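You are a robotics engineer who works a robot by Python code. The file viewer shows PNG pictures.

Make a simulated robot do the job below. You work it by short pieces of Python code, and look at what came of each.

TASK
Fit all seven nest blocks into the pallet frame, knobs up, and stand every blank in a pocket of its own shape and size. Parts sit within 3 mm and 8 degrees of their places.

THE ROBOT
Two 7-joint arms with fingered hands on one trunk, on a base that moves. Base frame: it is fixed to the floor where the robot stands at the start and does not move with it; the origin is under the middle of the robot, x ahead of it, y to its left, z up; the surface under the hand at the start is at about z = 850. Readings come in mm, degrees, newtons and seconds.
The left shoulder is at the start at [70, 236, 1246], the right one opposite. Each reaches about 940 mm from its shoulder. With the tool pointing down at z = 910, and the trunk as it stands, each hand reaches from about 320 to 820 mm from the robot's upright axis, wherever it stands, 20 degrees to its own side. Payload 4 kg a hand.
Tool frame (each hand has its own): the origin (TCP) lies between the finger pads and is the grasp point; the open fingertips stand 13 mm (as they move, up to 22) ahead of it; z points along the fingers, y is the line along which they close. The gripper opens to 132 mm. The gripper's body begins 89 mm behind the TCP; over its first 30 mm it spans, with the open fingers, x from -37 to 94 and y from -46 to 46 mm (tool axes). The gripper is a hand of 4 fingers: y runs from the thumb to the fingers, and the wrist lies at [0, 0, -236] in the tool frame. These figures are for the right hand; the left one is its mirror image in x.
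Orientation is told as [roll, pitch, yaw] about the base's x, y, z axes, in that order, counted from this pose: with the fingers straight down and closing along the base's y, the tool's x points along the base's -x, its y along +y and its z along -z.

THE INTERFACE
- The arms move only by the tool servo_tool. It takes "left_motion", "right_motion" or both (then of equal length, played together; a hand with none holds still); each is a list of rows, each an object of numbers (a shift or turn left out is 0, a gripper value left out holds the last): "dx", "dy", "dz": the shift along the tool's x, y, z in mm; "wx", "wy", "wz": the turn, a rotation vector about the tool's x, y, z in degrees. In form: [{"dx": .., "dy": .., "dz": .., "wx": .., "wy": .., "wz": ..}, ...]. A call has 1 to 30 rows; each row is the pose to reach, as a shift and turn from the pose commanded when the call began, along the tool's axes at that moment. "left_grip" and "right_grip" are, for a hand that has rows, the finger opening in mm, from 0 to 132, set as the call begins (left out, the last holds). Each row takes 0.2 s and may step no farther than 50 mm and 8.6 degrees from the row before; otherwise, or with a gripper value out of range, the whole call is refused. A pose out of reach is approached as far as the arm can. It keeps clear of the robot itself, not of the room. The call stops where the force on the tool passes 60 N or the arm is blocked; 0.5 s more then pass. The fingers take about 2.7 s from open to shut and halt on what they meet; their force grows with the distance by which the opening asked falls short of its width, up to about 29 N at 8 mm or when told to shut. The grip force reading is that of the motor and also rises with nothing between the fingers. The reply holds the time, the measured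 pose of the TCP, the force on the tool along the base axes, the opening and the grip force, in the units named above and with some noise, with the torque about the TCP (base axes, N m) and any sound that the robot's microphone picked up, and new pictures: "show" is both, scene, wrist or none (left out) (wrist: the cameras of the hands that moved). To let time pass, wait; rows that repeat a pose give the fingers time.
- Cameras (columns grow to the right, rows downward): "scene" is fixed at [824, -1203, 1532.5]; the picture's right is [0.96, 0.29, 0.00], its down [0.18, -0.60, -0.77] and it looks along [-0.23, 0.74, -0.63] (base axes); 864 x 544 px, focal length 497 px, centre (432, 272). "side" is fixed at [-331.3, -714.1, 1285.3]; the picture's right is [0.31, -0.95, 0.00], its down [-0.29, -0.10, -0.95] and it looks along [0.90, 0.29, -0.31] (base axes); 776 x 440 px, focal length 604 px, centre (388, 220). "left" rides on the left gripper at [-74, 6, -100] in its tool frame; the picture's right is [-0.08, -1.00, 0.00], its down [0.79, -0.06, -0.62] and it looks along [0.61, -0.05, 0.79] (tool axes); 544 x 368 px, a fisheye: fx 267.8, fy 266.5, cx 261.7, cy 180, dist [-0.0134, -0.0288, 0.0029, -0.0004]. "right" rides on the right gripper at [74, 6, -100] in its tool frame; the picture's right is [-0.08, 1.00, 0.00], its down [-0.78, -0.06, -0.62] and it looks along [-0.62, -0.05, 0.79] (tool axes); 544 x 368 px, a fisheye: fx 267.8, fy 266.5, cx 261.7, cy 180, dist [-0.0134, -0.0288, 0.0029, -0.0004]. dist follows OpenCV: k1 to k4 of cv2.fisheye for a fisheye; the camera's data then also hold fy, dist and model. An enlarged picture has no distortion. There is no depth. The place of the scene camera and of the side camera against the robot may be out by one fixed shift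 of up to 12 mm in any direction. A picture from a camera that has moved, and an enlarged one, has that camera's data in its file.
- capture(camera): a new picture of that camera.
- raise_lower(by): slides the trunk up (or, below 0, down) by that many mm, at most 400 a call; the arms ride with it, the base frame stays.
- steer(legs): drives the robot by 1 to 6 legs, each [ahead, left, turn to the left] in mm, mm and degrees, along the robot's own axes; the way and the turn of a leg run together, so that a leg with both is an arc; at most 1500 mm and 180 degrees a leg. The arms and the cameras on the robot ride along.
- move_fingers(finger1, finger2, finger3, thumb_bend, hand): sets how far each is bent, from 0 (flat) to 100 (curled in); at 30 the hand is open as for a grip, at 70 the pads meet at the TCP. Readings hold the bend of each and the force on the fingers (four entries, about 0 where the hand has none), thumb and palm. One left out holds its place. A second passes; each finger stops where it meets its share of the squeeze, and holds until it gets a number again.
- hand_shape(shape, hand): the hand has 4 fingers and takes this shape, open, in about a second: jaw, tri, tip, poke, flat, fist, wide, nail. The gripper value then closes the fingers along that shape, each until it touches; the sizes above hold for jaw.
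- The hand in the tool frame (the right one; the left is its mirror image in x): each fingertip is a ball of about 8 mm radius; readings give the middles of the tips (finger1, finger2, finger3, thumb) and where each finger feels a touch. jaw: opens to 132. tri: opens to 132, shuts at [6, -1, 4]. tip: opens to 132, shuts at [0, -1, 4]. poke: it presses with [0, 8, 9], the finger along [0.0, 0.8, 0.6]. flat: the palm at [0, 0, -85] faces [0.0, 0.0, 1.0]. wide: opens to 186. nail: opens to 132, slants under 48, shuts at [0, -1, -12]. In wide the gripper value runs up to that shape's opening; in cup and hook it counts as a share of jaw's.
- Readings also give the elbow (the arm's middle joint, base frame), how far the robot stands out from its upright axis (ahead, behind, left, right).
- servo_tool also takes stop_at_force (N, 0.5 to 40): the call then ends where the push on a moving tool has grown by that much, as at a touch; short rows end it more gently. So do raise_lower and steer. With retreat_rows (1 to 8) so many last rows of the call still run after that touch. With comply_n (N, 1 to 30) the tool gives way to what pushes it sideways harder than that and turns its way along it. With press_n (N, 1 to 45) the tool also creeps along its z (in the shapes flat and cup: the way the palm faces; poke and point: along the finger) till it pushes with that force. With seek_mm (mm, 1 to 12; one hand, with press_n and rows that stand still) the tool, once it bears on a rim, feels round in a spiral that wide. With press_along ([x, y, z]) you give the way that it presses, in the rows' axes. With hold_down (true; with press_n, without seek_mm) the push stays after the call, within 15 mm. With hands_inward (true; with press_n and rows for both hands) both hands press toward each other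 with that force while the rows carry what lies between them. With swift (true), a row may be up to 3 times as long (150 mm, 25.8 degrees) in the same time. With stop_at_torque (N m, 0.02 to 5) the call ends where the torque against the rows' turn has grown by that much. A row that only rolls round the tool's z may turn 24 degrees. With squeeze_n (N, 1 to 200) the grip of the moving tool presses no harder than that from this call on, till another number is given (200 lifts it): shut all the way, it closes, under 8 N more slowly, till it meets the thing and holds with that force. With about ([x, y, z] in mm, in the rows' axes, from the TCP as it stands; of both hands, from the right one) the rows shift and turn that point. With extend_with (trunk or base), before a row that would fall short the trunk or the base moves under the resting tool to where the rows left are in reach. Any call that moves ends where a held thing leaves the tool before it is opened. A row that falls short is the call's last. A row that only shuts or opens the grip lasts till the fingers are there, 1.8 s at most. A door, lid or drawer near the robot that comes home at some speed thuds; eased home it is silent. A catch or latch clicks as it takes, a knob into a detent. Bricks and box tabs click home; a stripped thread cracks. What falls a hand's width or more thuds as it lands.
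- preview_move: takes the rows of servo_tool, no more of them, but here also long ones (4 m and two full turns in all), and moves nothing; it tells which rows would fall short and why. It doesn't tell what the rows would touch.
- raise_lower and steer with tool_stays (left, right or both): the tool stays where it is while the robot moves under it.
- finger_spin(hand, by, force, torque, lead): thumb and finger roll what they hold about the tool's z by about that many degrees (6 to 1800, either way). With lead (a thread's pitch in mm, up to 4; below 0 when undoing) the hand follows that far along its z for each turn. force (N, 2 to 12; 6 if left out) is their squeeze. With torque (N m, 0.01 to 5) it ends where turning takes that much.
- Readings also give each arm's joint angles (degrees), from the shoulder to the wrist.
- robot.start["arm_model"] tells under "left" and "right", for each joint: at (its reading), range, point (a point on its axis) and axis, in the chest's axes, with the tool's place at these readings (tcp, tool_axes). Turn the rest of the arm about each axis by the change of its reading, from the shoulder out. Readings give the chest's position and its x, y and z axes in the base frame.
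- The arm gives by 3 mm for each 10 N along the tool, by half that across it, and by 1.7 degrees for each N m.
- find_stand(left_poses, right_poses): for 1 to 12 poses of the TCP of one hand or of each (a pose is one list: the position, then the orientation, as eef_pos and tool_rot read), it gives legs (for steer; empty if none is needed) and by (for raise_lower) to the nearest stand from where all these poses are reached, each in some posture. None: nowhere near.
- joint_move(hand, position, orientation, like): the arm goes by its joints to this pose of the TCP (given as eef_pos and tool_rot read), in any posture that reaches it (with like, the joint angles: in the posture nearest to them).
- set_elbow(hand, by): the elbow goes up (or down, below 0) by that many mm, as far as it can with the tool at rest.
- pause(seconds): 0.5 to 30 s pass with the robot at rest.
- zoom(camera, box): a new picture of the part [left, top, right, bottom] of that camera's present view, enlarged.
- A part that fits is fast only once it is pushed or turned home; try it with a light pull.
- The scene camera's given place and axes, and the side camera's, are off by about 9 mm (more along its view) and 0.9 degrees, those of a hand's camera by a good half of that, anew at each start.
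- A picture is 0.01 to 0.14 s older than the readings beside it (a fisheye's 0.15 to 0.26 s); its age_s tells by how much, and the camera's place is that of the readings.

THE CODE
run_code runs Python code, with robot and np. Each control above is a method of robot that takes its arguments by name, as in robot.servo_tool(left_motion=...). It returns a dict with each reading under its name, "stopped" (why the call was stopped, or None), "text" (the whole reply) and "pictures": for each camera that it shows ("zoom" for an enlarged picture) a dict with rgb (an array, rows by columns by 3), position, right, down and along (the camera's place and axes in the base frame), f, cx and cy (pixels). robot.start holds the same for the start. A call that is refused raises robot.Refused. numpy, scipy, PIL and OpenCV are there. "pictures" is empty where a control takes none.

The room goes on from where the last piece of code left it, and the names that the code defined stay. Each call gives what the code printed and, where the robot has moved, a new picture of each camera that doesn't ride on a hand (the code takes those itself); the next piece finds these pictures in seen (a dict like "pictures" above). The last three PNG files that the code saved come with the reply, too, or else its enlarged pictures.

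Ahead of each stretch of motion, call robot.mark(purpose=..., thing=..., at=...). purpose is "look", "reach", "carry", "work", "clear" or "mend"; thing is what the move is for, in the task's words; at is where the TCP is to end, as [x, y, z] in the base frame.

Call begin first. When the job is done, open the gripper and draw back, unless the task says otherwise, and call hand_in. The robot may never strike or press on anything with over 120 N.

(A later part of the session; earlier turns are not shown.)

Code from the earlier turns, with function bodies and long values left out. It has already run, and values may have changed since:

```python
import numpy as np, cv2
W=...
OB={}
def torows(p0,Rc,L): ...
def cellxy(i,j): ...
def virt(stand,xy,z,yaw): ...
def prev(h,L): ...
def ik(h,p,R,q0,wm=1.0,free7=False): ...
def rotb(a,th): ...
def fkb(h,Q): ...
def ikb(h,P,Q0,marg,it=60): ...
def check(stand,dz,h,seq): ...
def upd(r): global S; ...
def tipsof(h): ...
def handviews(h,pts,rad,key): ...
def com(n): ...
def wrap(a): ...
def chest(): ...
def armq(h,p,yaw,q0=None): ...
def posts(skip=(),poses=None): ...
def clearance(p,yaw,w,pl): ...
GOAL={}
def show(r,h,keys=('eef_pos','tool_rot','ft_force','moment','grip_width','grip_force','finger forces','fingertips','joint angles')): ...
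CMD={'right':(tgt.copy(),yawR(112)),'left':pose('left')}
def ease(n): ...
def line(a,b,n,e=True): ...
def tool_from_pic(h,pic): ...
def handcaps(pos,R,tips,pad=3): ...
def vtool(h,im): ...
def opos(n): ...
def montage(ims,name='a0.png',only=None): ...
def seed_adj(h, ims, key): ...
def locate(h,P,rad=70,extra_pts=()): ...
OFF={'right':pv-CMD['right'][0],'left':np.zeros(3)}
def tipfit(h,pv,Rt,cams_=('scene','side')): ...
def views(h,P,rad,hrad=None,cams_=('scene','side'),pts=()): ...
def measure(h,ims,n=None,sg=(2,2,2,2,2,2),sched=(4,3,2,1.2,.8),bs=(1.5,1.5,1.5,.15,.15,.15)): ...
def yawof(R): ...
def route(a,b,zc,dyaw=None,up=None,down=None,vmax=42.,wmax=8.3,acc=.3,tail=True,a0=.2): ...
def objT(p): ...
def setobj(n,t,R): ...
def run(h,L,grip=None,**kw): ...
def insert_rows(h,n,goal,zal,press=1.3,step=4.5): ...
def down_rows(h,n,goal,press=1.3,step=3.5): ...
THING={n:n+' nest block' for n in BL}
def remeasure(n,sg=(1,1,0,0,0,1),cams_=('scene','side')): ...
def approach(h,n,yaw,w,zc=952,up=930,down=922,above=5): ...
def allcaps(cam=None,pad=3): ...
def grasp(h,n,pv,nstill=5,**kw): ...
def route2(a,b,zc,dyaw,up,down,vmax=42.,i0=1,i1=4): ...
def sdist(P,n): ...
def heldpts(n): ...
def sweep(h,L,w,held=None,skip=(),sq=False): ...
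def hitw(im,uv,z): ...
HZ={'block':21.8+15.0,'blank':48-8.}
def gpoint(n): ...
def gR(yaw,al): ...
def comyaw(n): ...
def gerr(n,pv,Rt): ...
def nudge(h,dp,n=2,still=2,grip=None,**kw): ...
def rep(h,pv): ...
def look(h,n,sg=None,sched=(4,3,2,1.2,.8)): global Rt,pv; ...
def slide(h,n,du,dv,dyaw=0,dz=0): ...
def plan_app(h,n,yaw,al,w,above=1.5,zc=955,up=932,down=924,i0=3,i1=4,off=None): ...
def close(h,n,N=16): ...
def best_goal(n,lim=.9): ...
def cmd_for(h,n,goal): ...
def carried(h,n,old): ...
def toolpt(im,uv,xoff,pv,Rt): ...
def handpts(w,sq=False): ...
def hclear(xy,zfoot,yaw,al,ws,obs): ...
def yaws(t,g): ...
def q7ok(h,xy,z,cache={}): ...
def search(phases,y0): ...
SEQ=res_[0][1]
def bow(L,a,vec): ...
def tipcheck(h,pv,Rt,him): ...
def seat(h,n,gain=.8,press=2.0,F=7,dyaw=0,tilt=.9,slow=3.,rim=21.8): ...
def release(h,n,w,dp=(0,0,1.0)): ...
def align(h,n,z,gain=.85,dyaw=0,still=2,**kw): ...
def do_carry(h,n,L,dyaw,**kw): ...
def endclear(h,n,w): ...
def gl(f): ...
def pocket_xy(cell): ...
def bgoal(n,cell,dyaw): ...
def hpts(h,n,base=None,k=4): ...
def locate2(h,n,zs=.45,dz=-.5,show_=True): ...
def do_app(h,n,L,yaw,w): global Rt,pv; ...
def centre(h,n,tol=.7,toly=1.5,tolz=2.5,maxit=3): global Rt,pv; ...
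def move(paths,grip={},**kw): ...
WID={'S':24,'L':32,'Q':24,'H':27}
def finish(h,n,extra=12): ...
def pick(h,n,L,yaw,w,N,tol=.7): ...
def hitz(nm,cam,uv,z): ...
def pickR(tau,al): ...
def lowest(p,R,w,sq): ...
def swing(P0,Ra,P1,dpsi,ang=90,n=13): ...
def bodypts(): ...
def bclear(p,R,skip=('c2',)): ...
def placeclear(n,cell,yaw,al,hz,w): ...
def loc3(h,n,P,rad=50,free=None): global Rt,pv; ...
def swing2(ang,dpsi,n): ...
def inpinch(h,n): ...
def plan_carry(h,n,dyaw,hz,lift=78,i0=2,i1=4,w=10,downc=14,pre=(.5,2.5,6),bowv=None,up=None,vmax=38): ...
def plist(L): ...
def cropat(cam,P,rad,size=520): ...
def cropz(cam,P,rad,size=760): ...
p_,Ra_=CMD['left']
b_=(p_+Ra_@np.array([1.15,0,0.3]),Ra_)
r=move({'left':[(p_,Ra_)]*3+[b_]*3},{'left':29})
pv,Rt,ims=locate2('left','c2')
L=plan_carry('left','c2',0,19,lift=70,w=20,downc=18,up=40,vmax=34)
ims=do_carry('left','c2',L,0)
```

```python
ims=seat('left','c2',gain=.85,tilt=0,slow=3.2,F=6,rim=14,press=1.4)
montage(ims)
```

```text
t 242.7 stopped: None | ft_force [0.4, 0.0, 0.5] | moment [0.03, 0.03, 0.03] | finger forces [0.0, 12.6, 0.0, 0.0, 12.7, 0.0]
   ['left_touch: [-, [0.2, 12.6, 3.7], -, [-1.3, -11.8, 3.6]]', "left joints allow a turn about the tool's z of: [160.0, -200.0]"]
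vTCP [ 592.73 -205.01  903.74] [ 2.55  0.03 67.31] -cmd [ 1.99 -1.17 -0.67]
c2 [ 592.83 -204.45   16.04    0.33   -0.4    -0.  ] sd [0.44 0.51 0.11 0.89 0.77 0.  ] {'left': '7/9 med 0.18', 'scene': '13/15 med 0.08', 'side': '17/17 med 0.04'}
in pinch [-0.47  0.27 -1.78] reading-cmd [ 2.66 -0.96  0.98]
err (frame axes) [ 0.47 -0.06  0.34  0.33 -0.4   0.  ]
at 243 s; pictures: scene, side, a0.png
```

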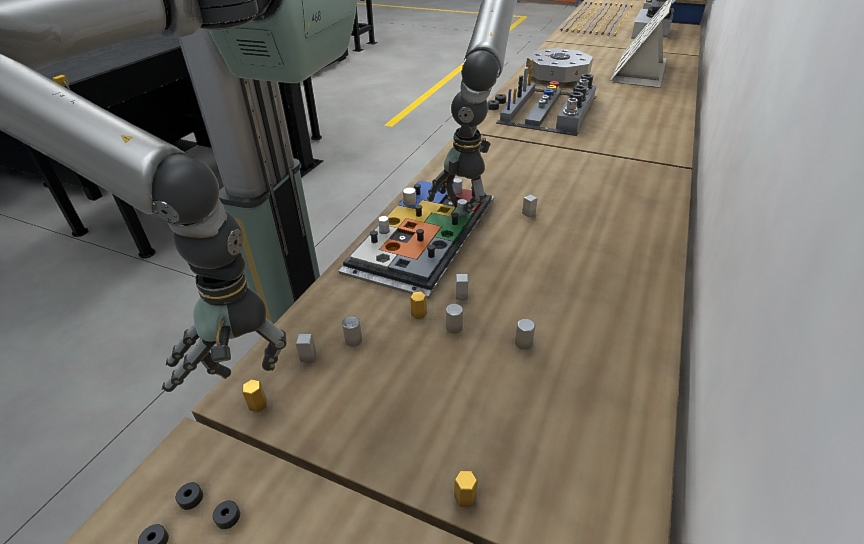

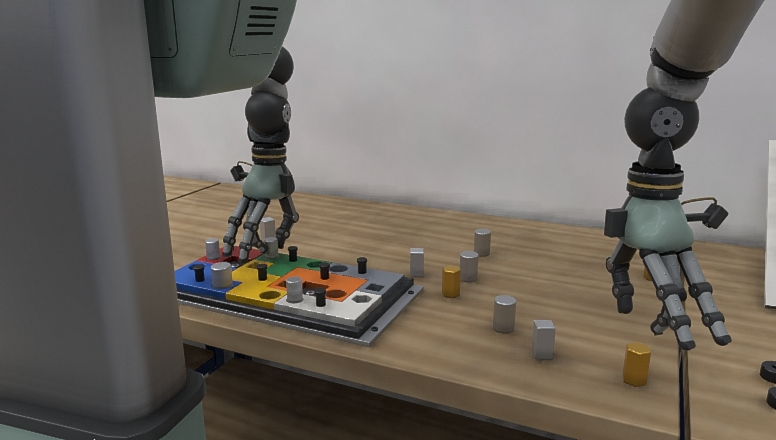

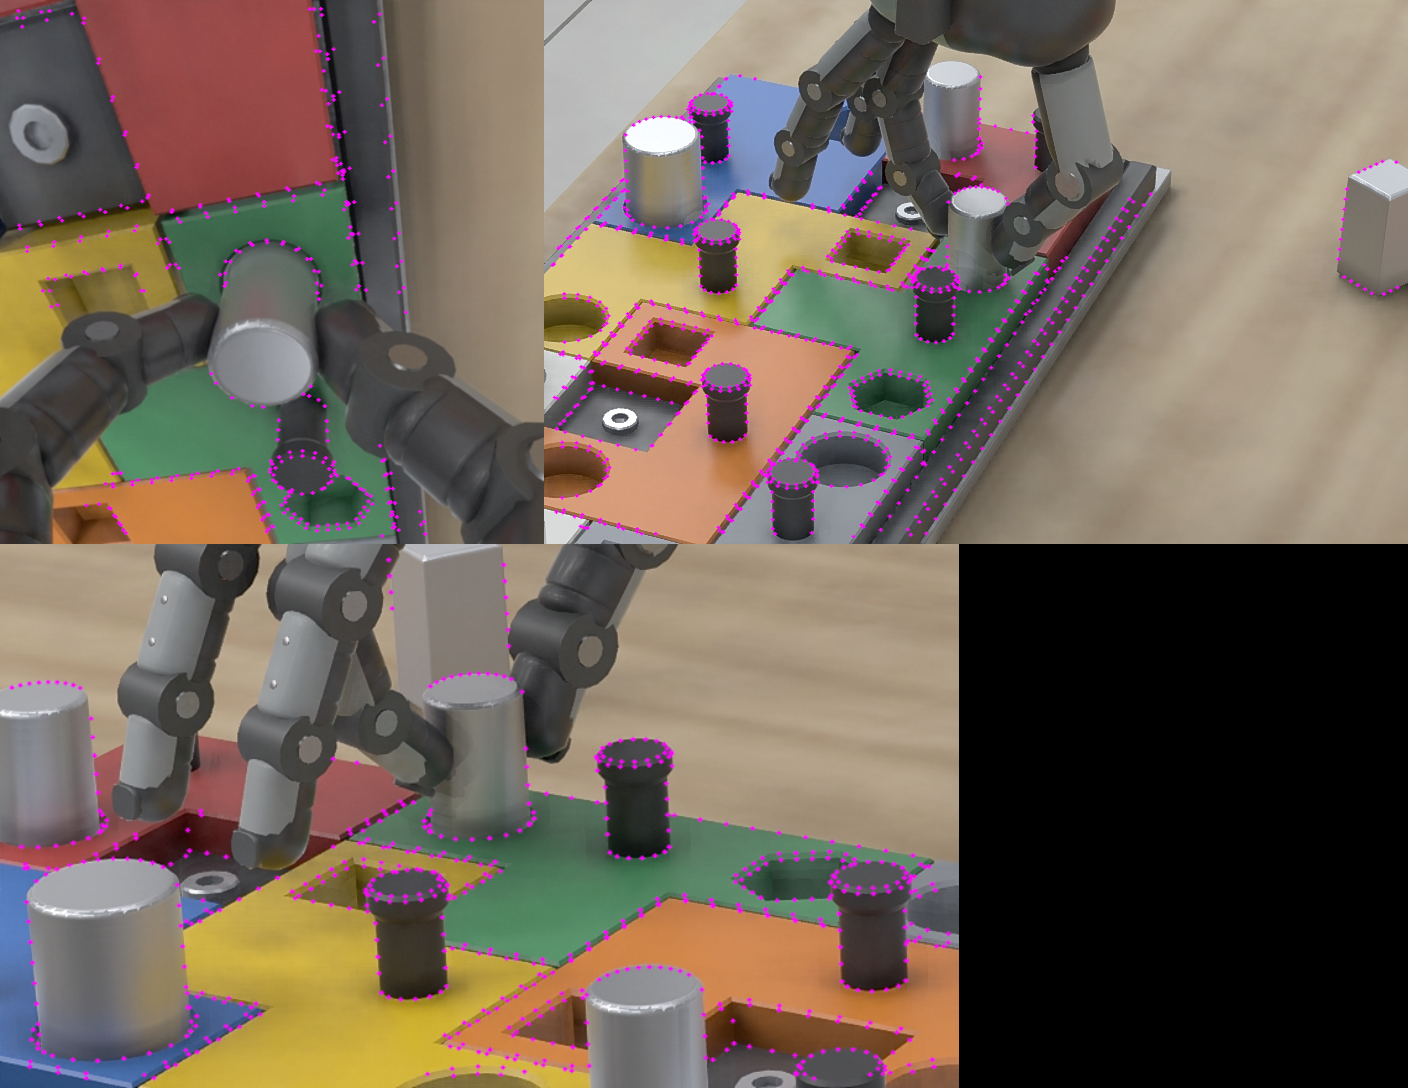

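```python
finish('left','c2')
for yaw in(-6.3,83.7,173.7,263.7):
    print(yaw,[(al,hz,placeclear('q1',(2,5),yaw,al,hz,(20,34))) for al in(0,3,6) for hz in(36,39)])
# the rest, in the planned order
sav={k:v.copy() for k,v in W.items() if k.startswith('p_')}
for h_,n_,c_,y0_,y1_ in SEQ[4:]:
    bgoal(n_,c_,y1_-y0_);w_=WID[OB[n_]['t']]
    print(n_,c_,y1_,[(hz,placeclear(n_,c_,y1_,3,hz,(w_-4,w_+11))) for hz in(36,38,40)])
    W['p_'+n_]=GOAL[n_].copy()
W.update(sav)
```

```text
t 244.0 stopped: None | ft_force [-0.2, 1.0, 0.0] | grip_width 36.1 | finger forces [0.1, 0.0, 0.0, 0.0, 0.0, 0.0]
   ["left joints allow a turn about the tool's z of: [160.0, -200.0]"]
-6.3 [(0, 36, (2.6, 'c1')), (0, 39, (2.6, 'c1')), (3, 36, (2.6, 'c1')), (3, 39, (3.4, 'c1')), (6, 36, (4.1, 'c1')), (6, 39, (5.7, 'c1'))]
83.7 [(0, 36, (-8.3, 'c2')), (0, 39, (-6.5, 'c2')), (3, 36, (-9.0, 'c2')), (3, 39, (-8.2, 'c2')), (6, 36, (-10.9, 'c2')), (6, 39, (-9.5, 'c2'))]
173.7 [(0, 36, (9.7, 'green')), (0, 39, (12.7, 'green')), (3, 36, (10.2, 'yellow')), (3, 39, (13.2, 'yellow')), (6, 36, (9.1, 'yellow')), (6, 39, (12.1, 'yellow'))]
263.7 [(0, 36, (-9.2, 'c2')), (0, 39, (-7.6, 'c2')), (3, 36, (-7.3, 'c2')), (3, 39, (-6.2, 'c2')), (6, 36, (-6.4, 'c2')), (6, 39, (-4.5, 'c2'))]
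q1 (2, 5) 173.5 [(36, (10.2, 'yellow')), (38, (12.2, 'yellow')), (40, (14.2, 'yellow'))]
h1 (1, 0) 113.5 [(36, (9.7, 'gray')), (38, (11.7, 'gray')), (40, (13.7, 'gray'))]
h3 (3, 3) 53.5 [(36, (5.6, 'q1')), (38, (5.9, 'q1')), (40, (6.5, 'q1'))]
q2 (2, 0) -6.5 [(36, (8.0, 'orange')), (38, (8.6, 'orange')), (40, (9.2, 'orange'))]
h2 (1, 7) -6.5 [(36, (9.7, 'blue')), (38, (11.7, 'blue')), (40, (13.7, 'blue'))]
c6 (3, 2) 45.0 [(36, (10.0, 'gray')), (38, (10.6, 'h3')), (40, (10.6, 'h3'))]
c5 (1, 1) 120.0 [(36, (9.0, 'orange')), (38, (10.3, 'orange')), (40, (11.5, 'h1'))]
q3 (1, 3) 83.5 [(36, (9.8, 'orange')), (38, (11.8, 'orange')), (40, (13.8, 'orange'))]
c7 (0, 3) 135.0 [(36, (3.0, 'q3')), (38, (3.5, 'q3')), (40, (4.3, 'q3'))]
at 244 s; pictures: scene, side
```

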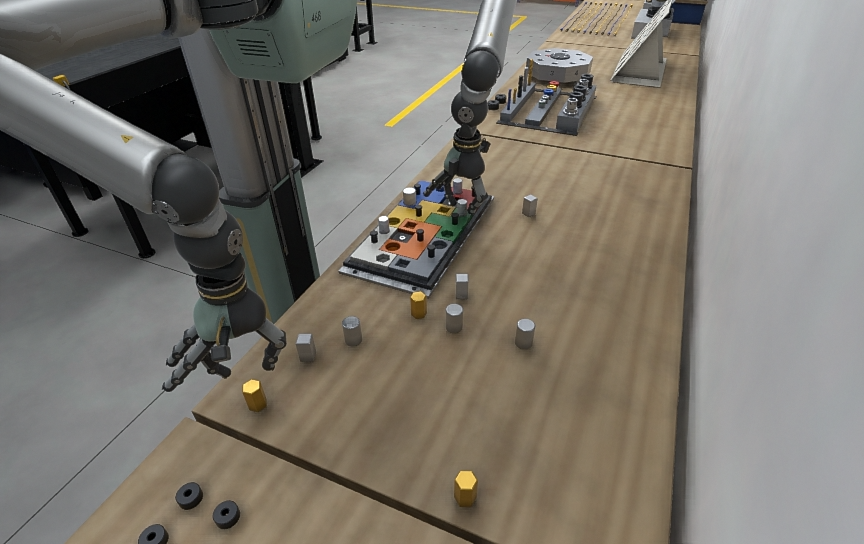

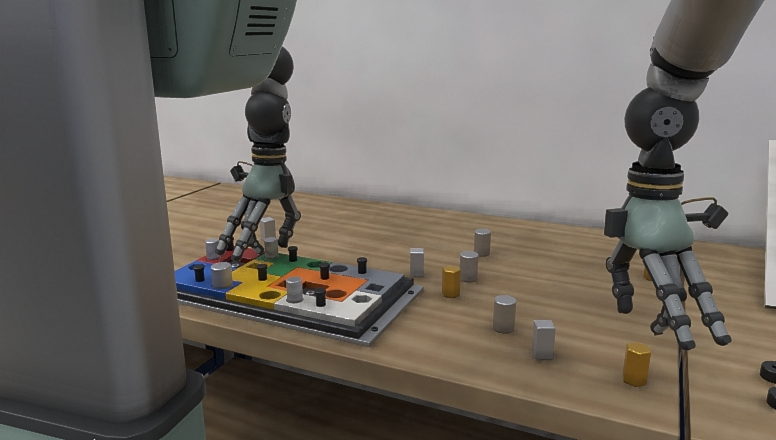

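```python
HZ['blank']=37.
OFFL=np.array([2.0,-0.3,-0.7])
yq=W['p_q1'][5]+180
L=plan_app('left','q1',yq,3,40,zc=955,up=940,down=922,above=0.5,i0=2,i1=3)
plist(L)
```

```text
rows 16 turn 77 [(6.9, 'c2', 'hand', 0), (8.1, 'q1', 'hand', 12), (11.9, 'c4', 'hand', 0), (13.4, 'green', 'hand', 0)] every row is in reach
(591,-204,913|67) (591,-204,931|67) (599,-199,951|71) (619,-187,955|79) (640,-174,955|86) (660,-162,955|94) (681,-150,955|102) (702,-137,955|110) (722,-125,950|117) (738,-115,936|125) (741,-113,916|133) (741,-113,903|140) (741,-113,895|144) (741,-113,892|144) (741,-113,892|144) (741,-113,892|144)
at 244 s; pictures: scene, side
```

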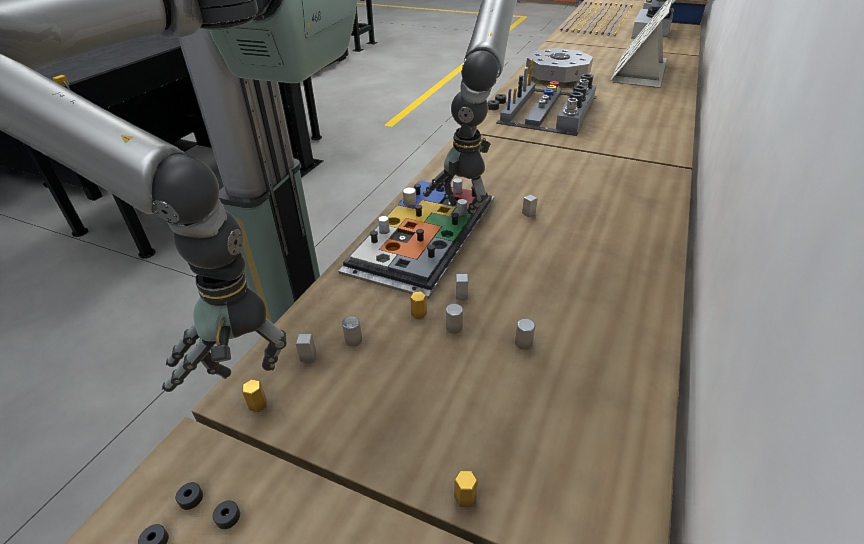

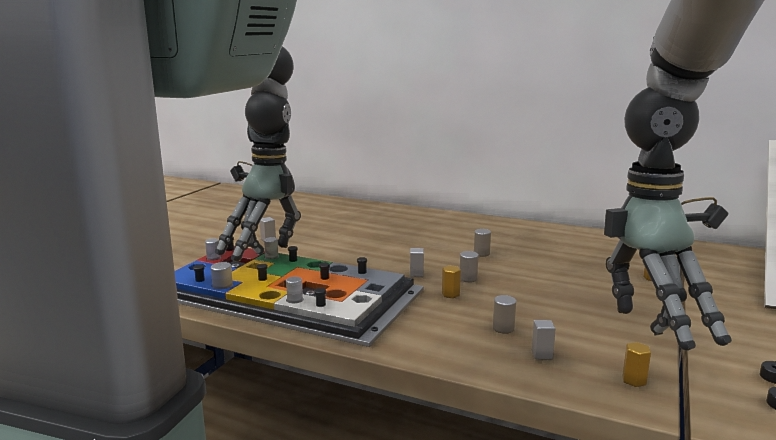

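```python
ok=pick('left','q1',L,yq,40,17,tol=.8)
if ok:
    inpinch('left','q1')
    W['p_q1'][2:5]=0; dy=bgoal('q1',(2,5),29.5)
    L=plan_carry('left','q1',dy,19,lift=80,w=20,downc=36,up=40,vmax=34,i1=5)
    plist(L);endclear('left','q1',(20,35))
```

```text
t 247.4 stopped: None | eef_pos [743.0, -112.7, 891.5] | ft_force [-0.6, 0.8, 0.2] | grip_width 40.1 | joint angles [78.0, 26.8, -106.9, 80.5, -65.2, -4.3, 18.1]
   ["left joints allow a turn about the tool's z of: [210.0, -160.0]"]
vTCP [ 743.79 -114.07  891.19] [  2.92  -0.01 144.3 ] -cmd [ 2.39 -0.64 -0.51] -reading [ 0.79 -1.37 -0.31] sd [0.2  0.16 0.32] ['c6'] {'left': '31/36 med 0.09'}
in pinch [-0.52 -0.08  0.69]
t 249.1 stopped: None | ft_force [0.3, -0.6, -0.6] | grip_width 20.3 | grip_force 16.8 | finger forces [0.1, 15.5, 0.0, 0.0, 15.5, 0.1] | fingertips [[-23.3, 91.1, -3.4], [0.3, 17.5, 3.4], [22.4, 94.2, -4.2], [0.2, -19.9, 3.2]]
   ['left_touch: [-, [0.1, 12.0, 3.0], -, [0.2, -11.4, 3.1]]', "left joints allow a turn about the tool's z of: [210.0, -160.0]"]
vTCP [ 743.42 -113.    890.35] [  2.9   -0.01 144.27] -cmd [ 2.02  0.43 -1.34]
q1 [ 743.47 -113.82    0.27   -0.79    0.53  -36.57] sd [0.19 0.25 0.15 0.41 0.39 0.79] {'left': '28/28 med 0.07', 'scene': '29/29 med 0.08', 'side': '14/15 med 0.16'}
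in pinch [ 0.3  -0.07 -0.41] reading-cmd [ 1.6   0.73 -0.5 ]
err (frame axes) [186.76 107.16 -15.43  -0.79   0.53 -30.31]
pinch at 36.59 above the foot; lateral 0.3 along the pinch 0.08 tilt [-0.79  0.53]
rows 18 turn 30 [(5.0, 'yellow', 'held', 16), (13.3, 'green', 'held', 16), (15.7, 'blue', 'held', 16), (16.1, 'c2', 'held', 11)] every row is in reach
(741,-113,892|144) (741,-113,894|144) (741,-113,898|144) (741,-113,905|145) (741,-113,924|148) (737,-115,954|152) (712,-126,971|156) (682,-139,972|159) (653,-152,972|163) (623,-165,972|167) (593,-178,972|171) (563,-190,971|174) (543,-199,959|175) (543,-199,941|175) (543,-199,931|175) (543,-199,927|175) (543,-199,926|175) (543,-199,926|175)
clearance at the end [[(11.1, 'yellow'), (12.0, 'green')], [(12.0, 'green'), (12.9, 'yellow')]]
at 249 s; pictures: scene, side, a0.png
```

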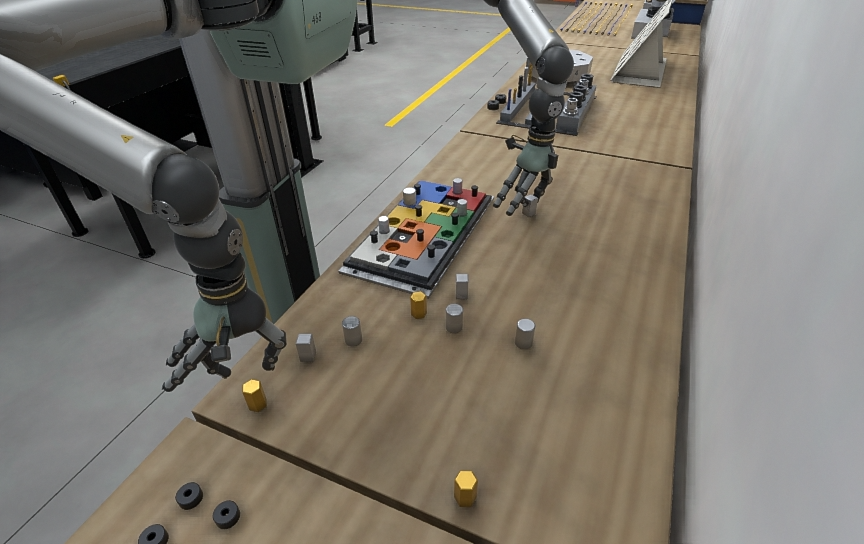

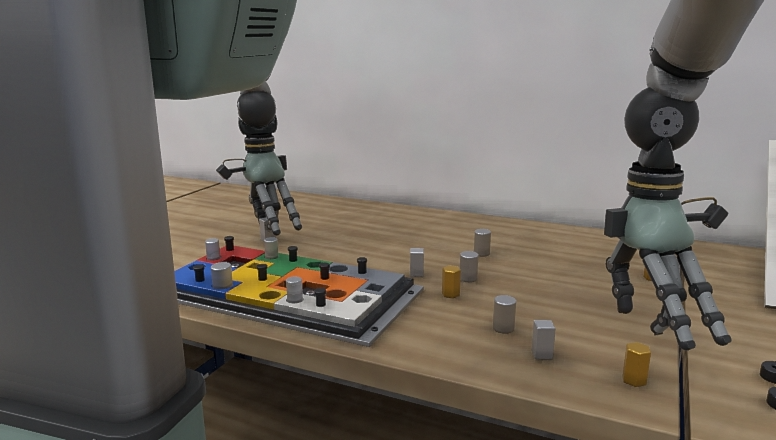

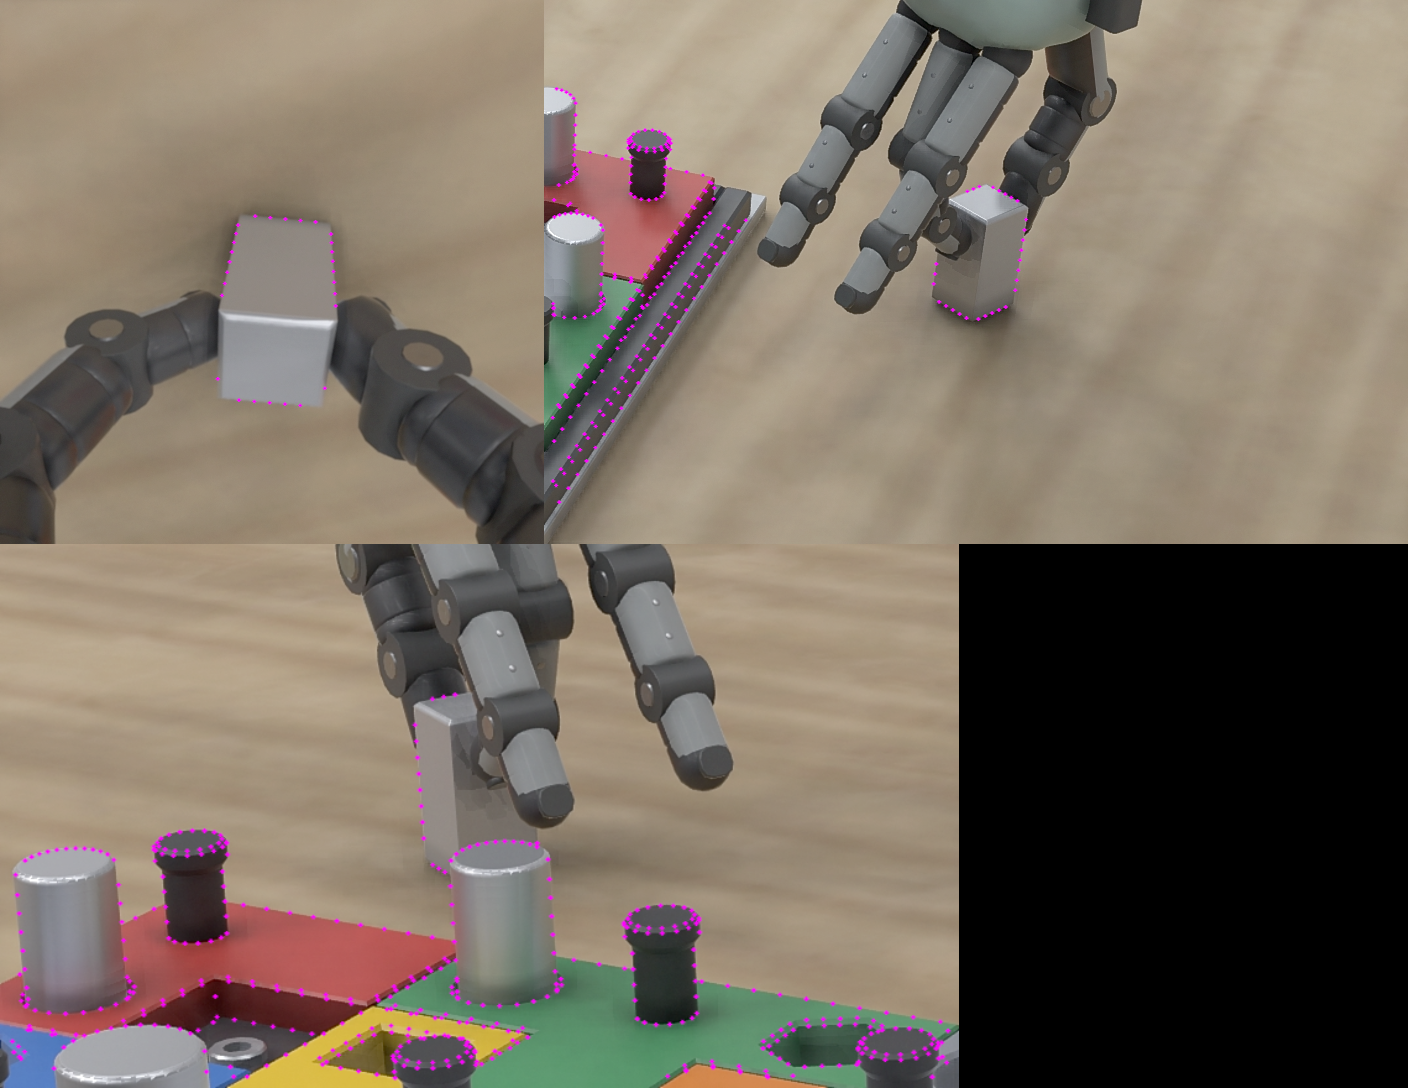

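```python
W['p_q1'][5]=-35.9; dy=bgoal('q1',(2,5),29.5)
L=plan_carry('left','q1',dy,19,lift=80,w=20,downc=36,up=40,vmax=34,i1=5)
ims=do_carry('left','q1',L,dy);inpinch('left','q1')
montage(ims)
```

```text
rows 18 turn 30 [(5.0, 'yellow', 'held', 16), (13.3, 'green', 'held', 16), (15.7, 'blue', 'held', 16), (16.1, 'c2', 'held', 11)] every row is in reach
t 253.2 stopped: None | eef_pos [544.2, -199.5, 926.3] | tool_rot [2.9, 0.2, 173.9] | ft_force [-1.2, 0.2, -0.8] | grip_width 20.3 | finger forces [0.1, 15.1, 0.0, 0.0, 15.0, 0.1] | joint angles [80.4, 22.4, -113.6, 119.5, -67.0, -21.2, 88.1]
   ['left_touch: [-, [0.2, 12.2, 3.8], -, [-0.4, -11.9, 3.4]]', "left joints allow a turn about the tool's z of: [270.0, -80.0]"]
vTCP [ 544.55 -198.18  924.35] [  2.83  -0.08 173.96] -cmd [ 1.22  0.74 -2.05]
q1 [ 544.97 -199.09   33.83   -0.71    0.57   -7.25] sd [0.17 0.21 0.13 0.47 0.44 0.82] {'left': '24/24 med 0.09', 'scene': '14/15 med 0.15', 'side': '22/23 med 0.12'}
in pinch [0.64 0.25 0.04] reading-cmd [ 0.87 -0.58 -0.1 ]
err (frame axes) [-0.83  0.   18.13 -0.71  0.57 -0.99]
pinch at 37.03 above the foot; lateral 0.64 along the pinch -0.26 tilt [-0.71  0.57]
at 253 s; pictures: scene, side, a0.png
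```

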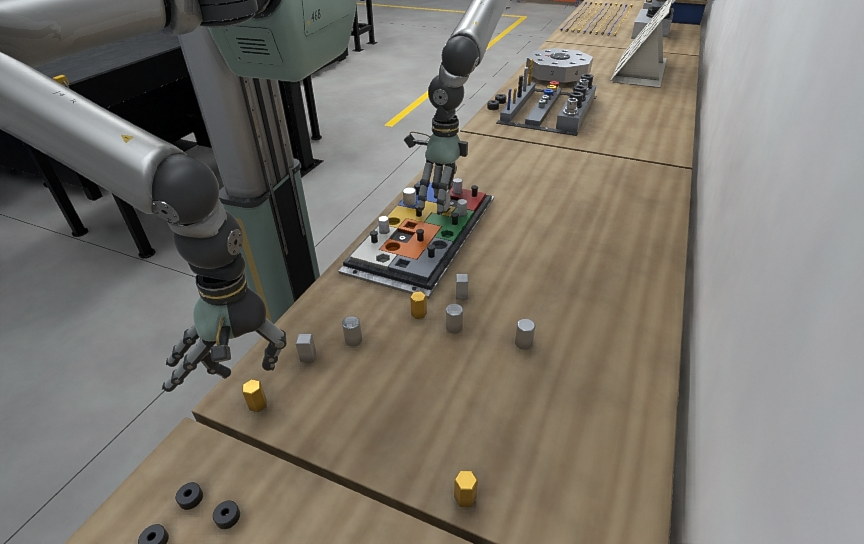

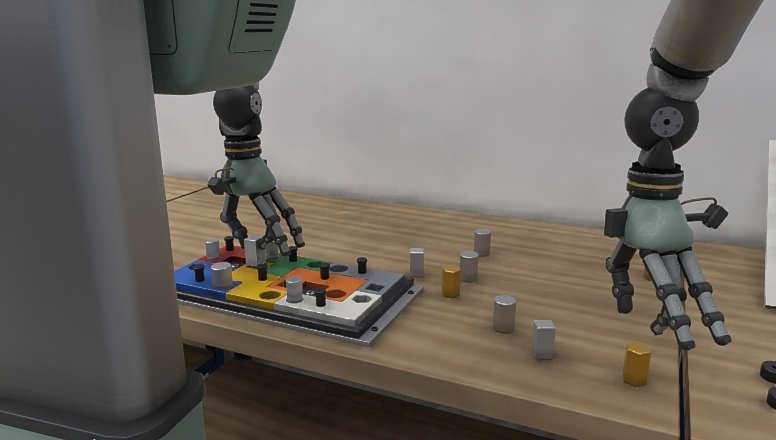

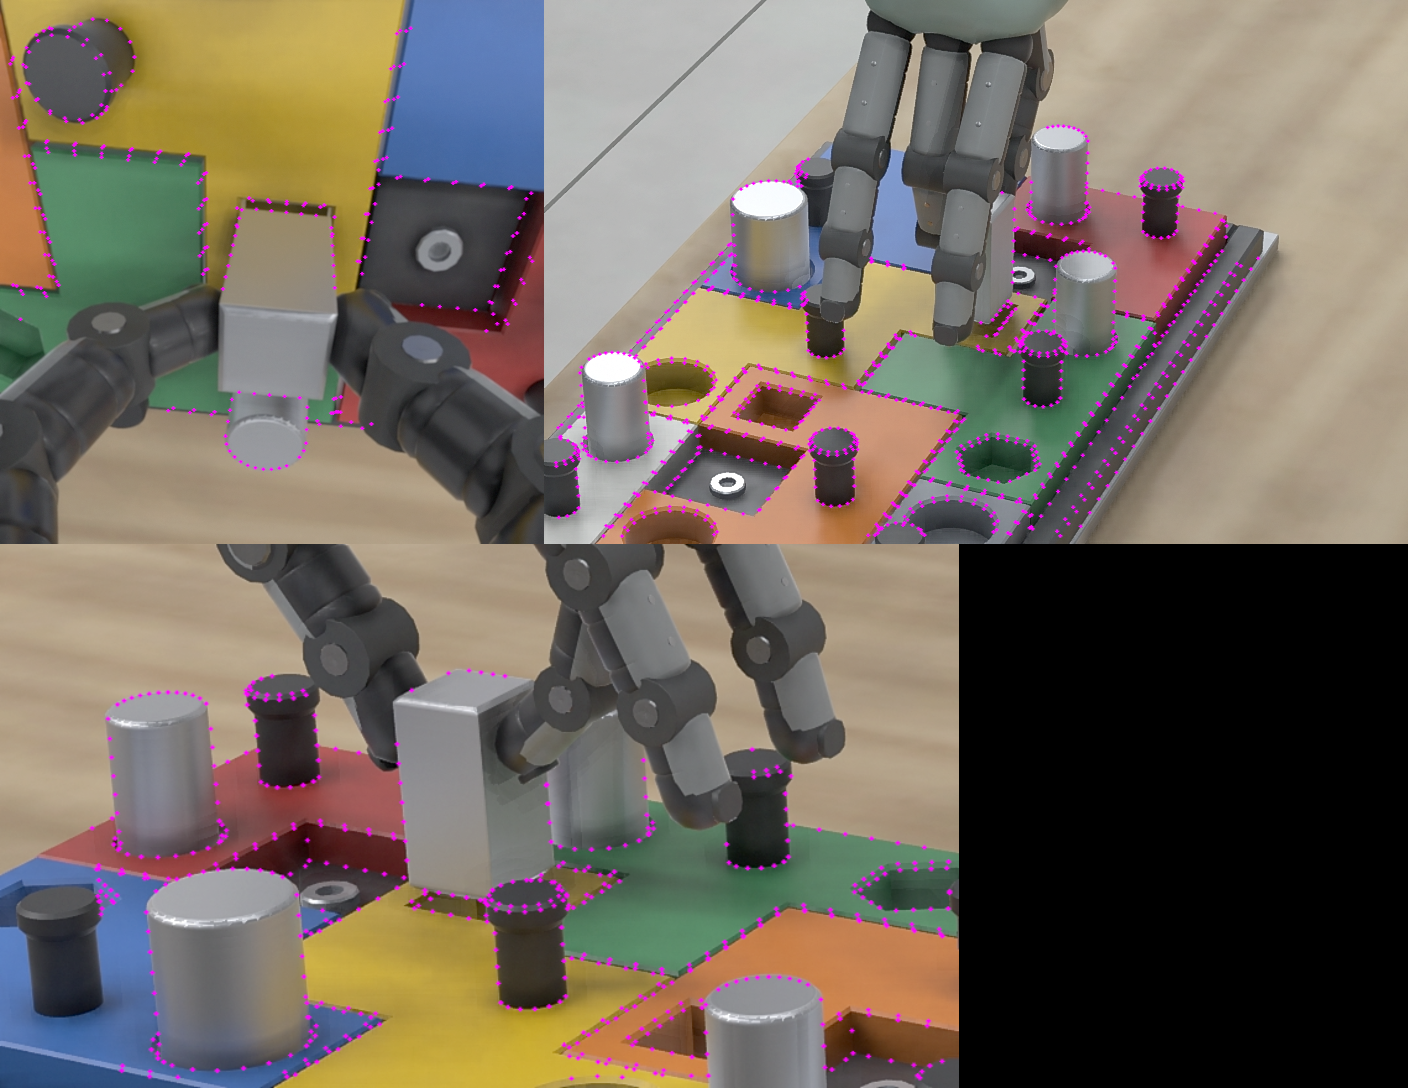

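```python
ims=seat('left','q1',gain=.8,tilt=0.3,dyaw=-.4,slow=3.2,F=7,rim=14,press=1.4)
montage(ims)
```

```text
t 255.6 stopped: None | ft_force [0.3, 0.2, 1.3] | moment [-0.11, 0.02, -0.01] | finger forces [0.0, 15.3, 0.1, 0.0, 15.2, 0.0]
   ['left_touch: [-, [0.2, 13.0, 4.7], -, [-1.4, -10.3, 3.5]]', "left joints allow a turn about the tool's z of: [270.0, -90.0]"]
vTCP [ 545.29 -198.42  906.36] [  2.68   0.22 174.4 ] -cmd [ 1.43  0.74 -0.52]
q1 [ 545.8  -198.89   16.11    0.99    0.42   -6.67] sd [0.51 0.41 0.18 0.66 0.89 1.  ] {'left': '17/17 med 0.10', 'scene': '7/7 med 0.15', 'side': '11/11 med 0.07'}
in pinch [ 0.67  0.95 -0.19] reading-cmd [ 0.44 -0.74  0.53]
err (frame axes) [-0.03  0.29  0.41  0.99  0.42 -0.41]
at 256 s; pictures: scene, side, a0.png
```

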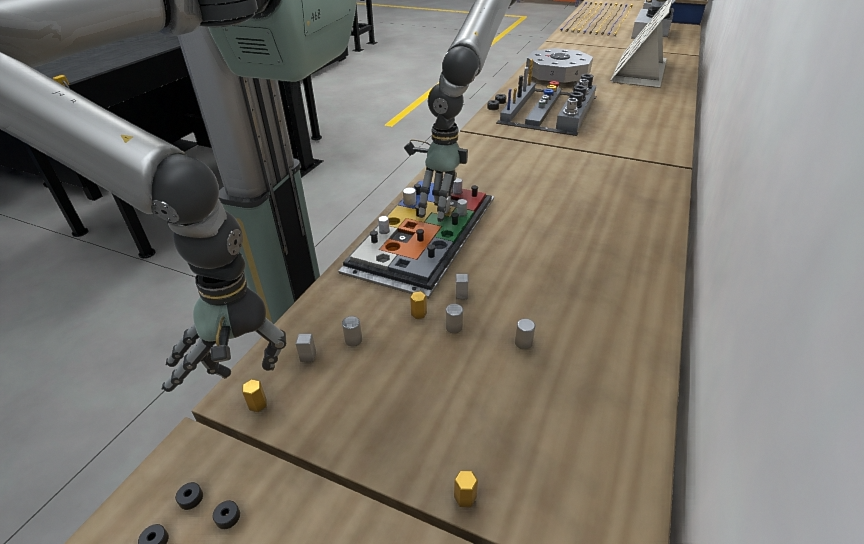

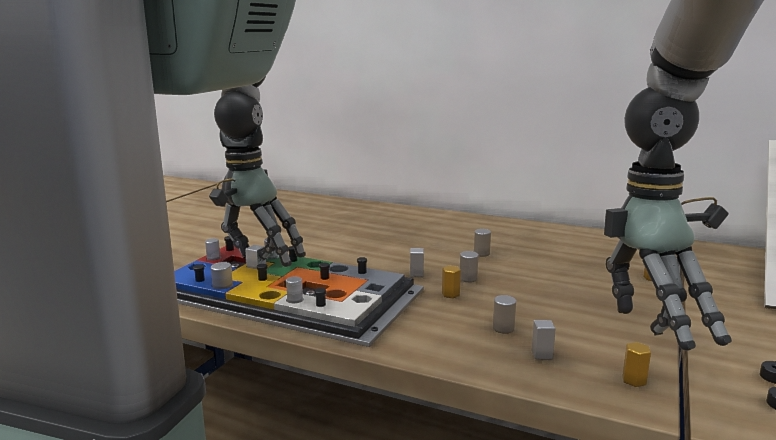

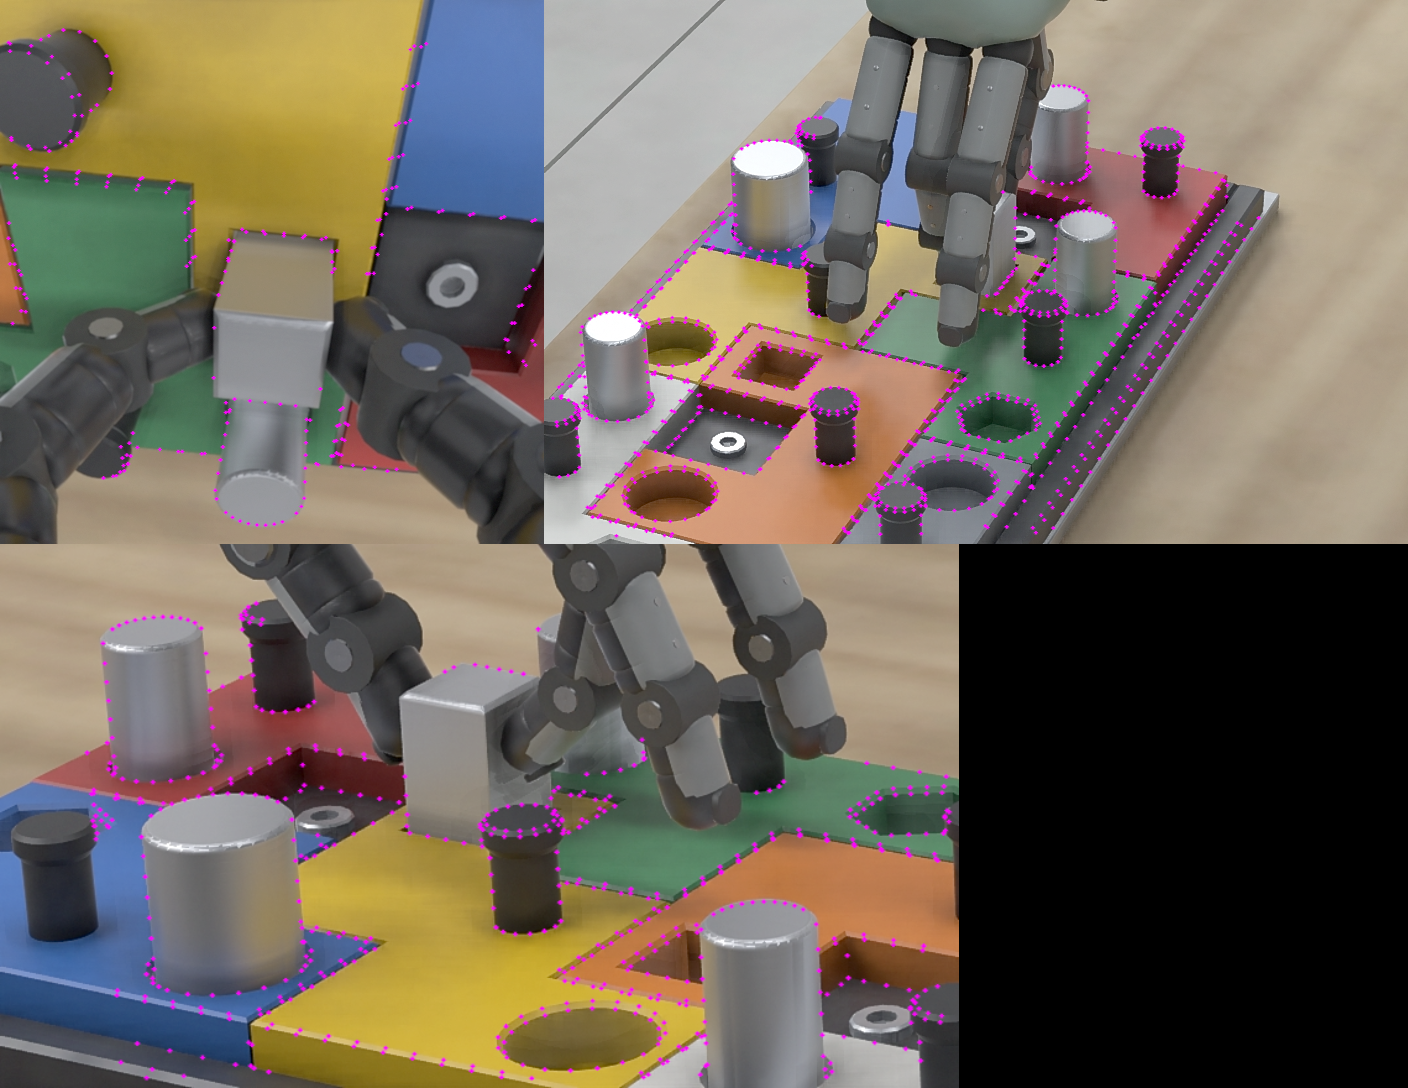

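```python
finish('left','q1',11)
l=remeasure('h1',(1,1,0,0,0,2))
pv,Rt,ims=locate2('right','h1',zs=.7,dz=-.3);print('in pinch',gerr('h1',pv,Rt));OFF['right']=pv-CMD['right'][0]
montage(ims[:3]+l)
LL=route2(CMD['left'],(np.array([560,170,990.]),gR(140,3)),990,-34,945,990,i0=3,i1=2)
print(len(LL),sweep('left',LL,35),prev('left',LL).split('\n')[0]);plist(LL)
```

```text
t 256.9 stopped: None | ft_force [0.6, -0.4, -0.3] | grip_width 34.9 | finger forces [0.0, 0.0, 0.1, 0.1, 0.1, 0.0]
   ["left joints allow a turn about the tool's z of: [270.0, -90.0]"]
h1 now [ 407.61 -813.58    0.      0.      0.      2.38] vs goal [ -66.77 -390.93  -15.7     0.      0.      8.86] {'scene': '40/46 med 0.09', 'side': '46/46 med 0.06'}
vTCP [ 409.78 -811.64  942.03] [  3.    -0.22 122.22] -cmd [ 2.14  1.98 -2.97] -reading [ 2.18  0.66 -0.57] sd [0.09 0.09 0.19] ['q2', 'c5', 'h3', 'white'] {'right': '616/1134 med 0.30'}
in pinch [ 0.51  0.05 51.6 ]
17 [(6.2, 'q1', 'hand', 0), (15.6, 'green', 'hand', 0), (16.0, 'yellow', 'hand', 0), (23.7, 'blue', 'hand', 0)] every row is in reach
(544,-199,915|175) (544,-199,934|175) (544,-197,963|175) (545,-171,988|174) (547,-132,990|171) (548,-94,990|168) (550,-55,990|164) (552,-17,990|161) (554,21,990|157) (555,60,990|154) (557,98,990|150) (558,131,990|147) (559,153,990|143) (560,164,990|141) (560,169,990|140) (560,170,990|140) (560,170,990|140)
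at 257 s; pictures: scene, side, a0.png
```

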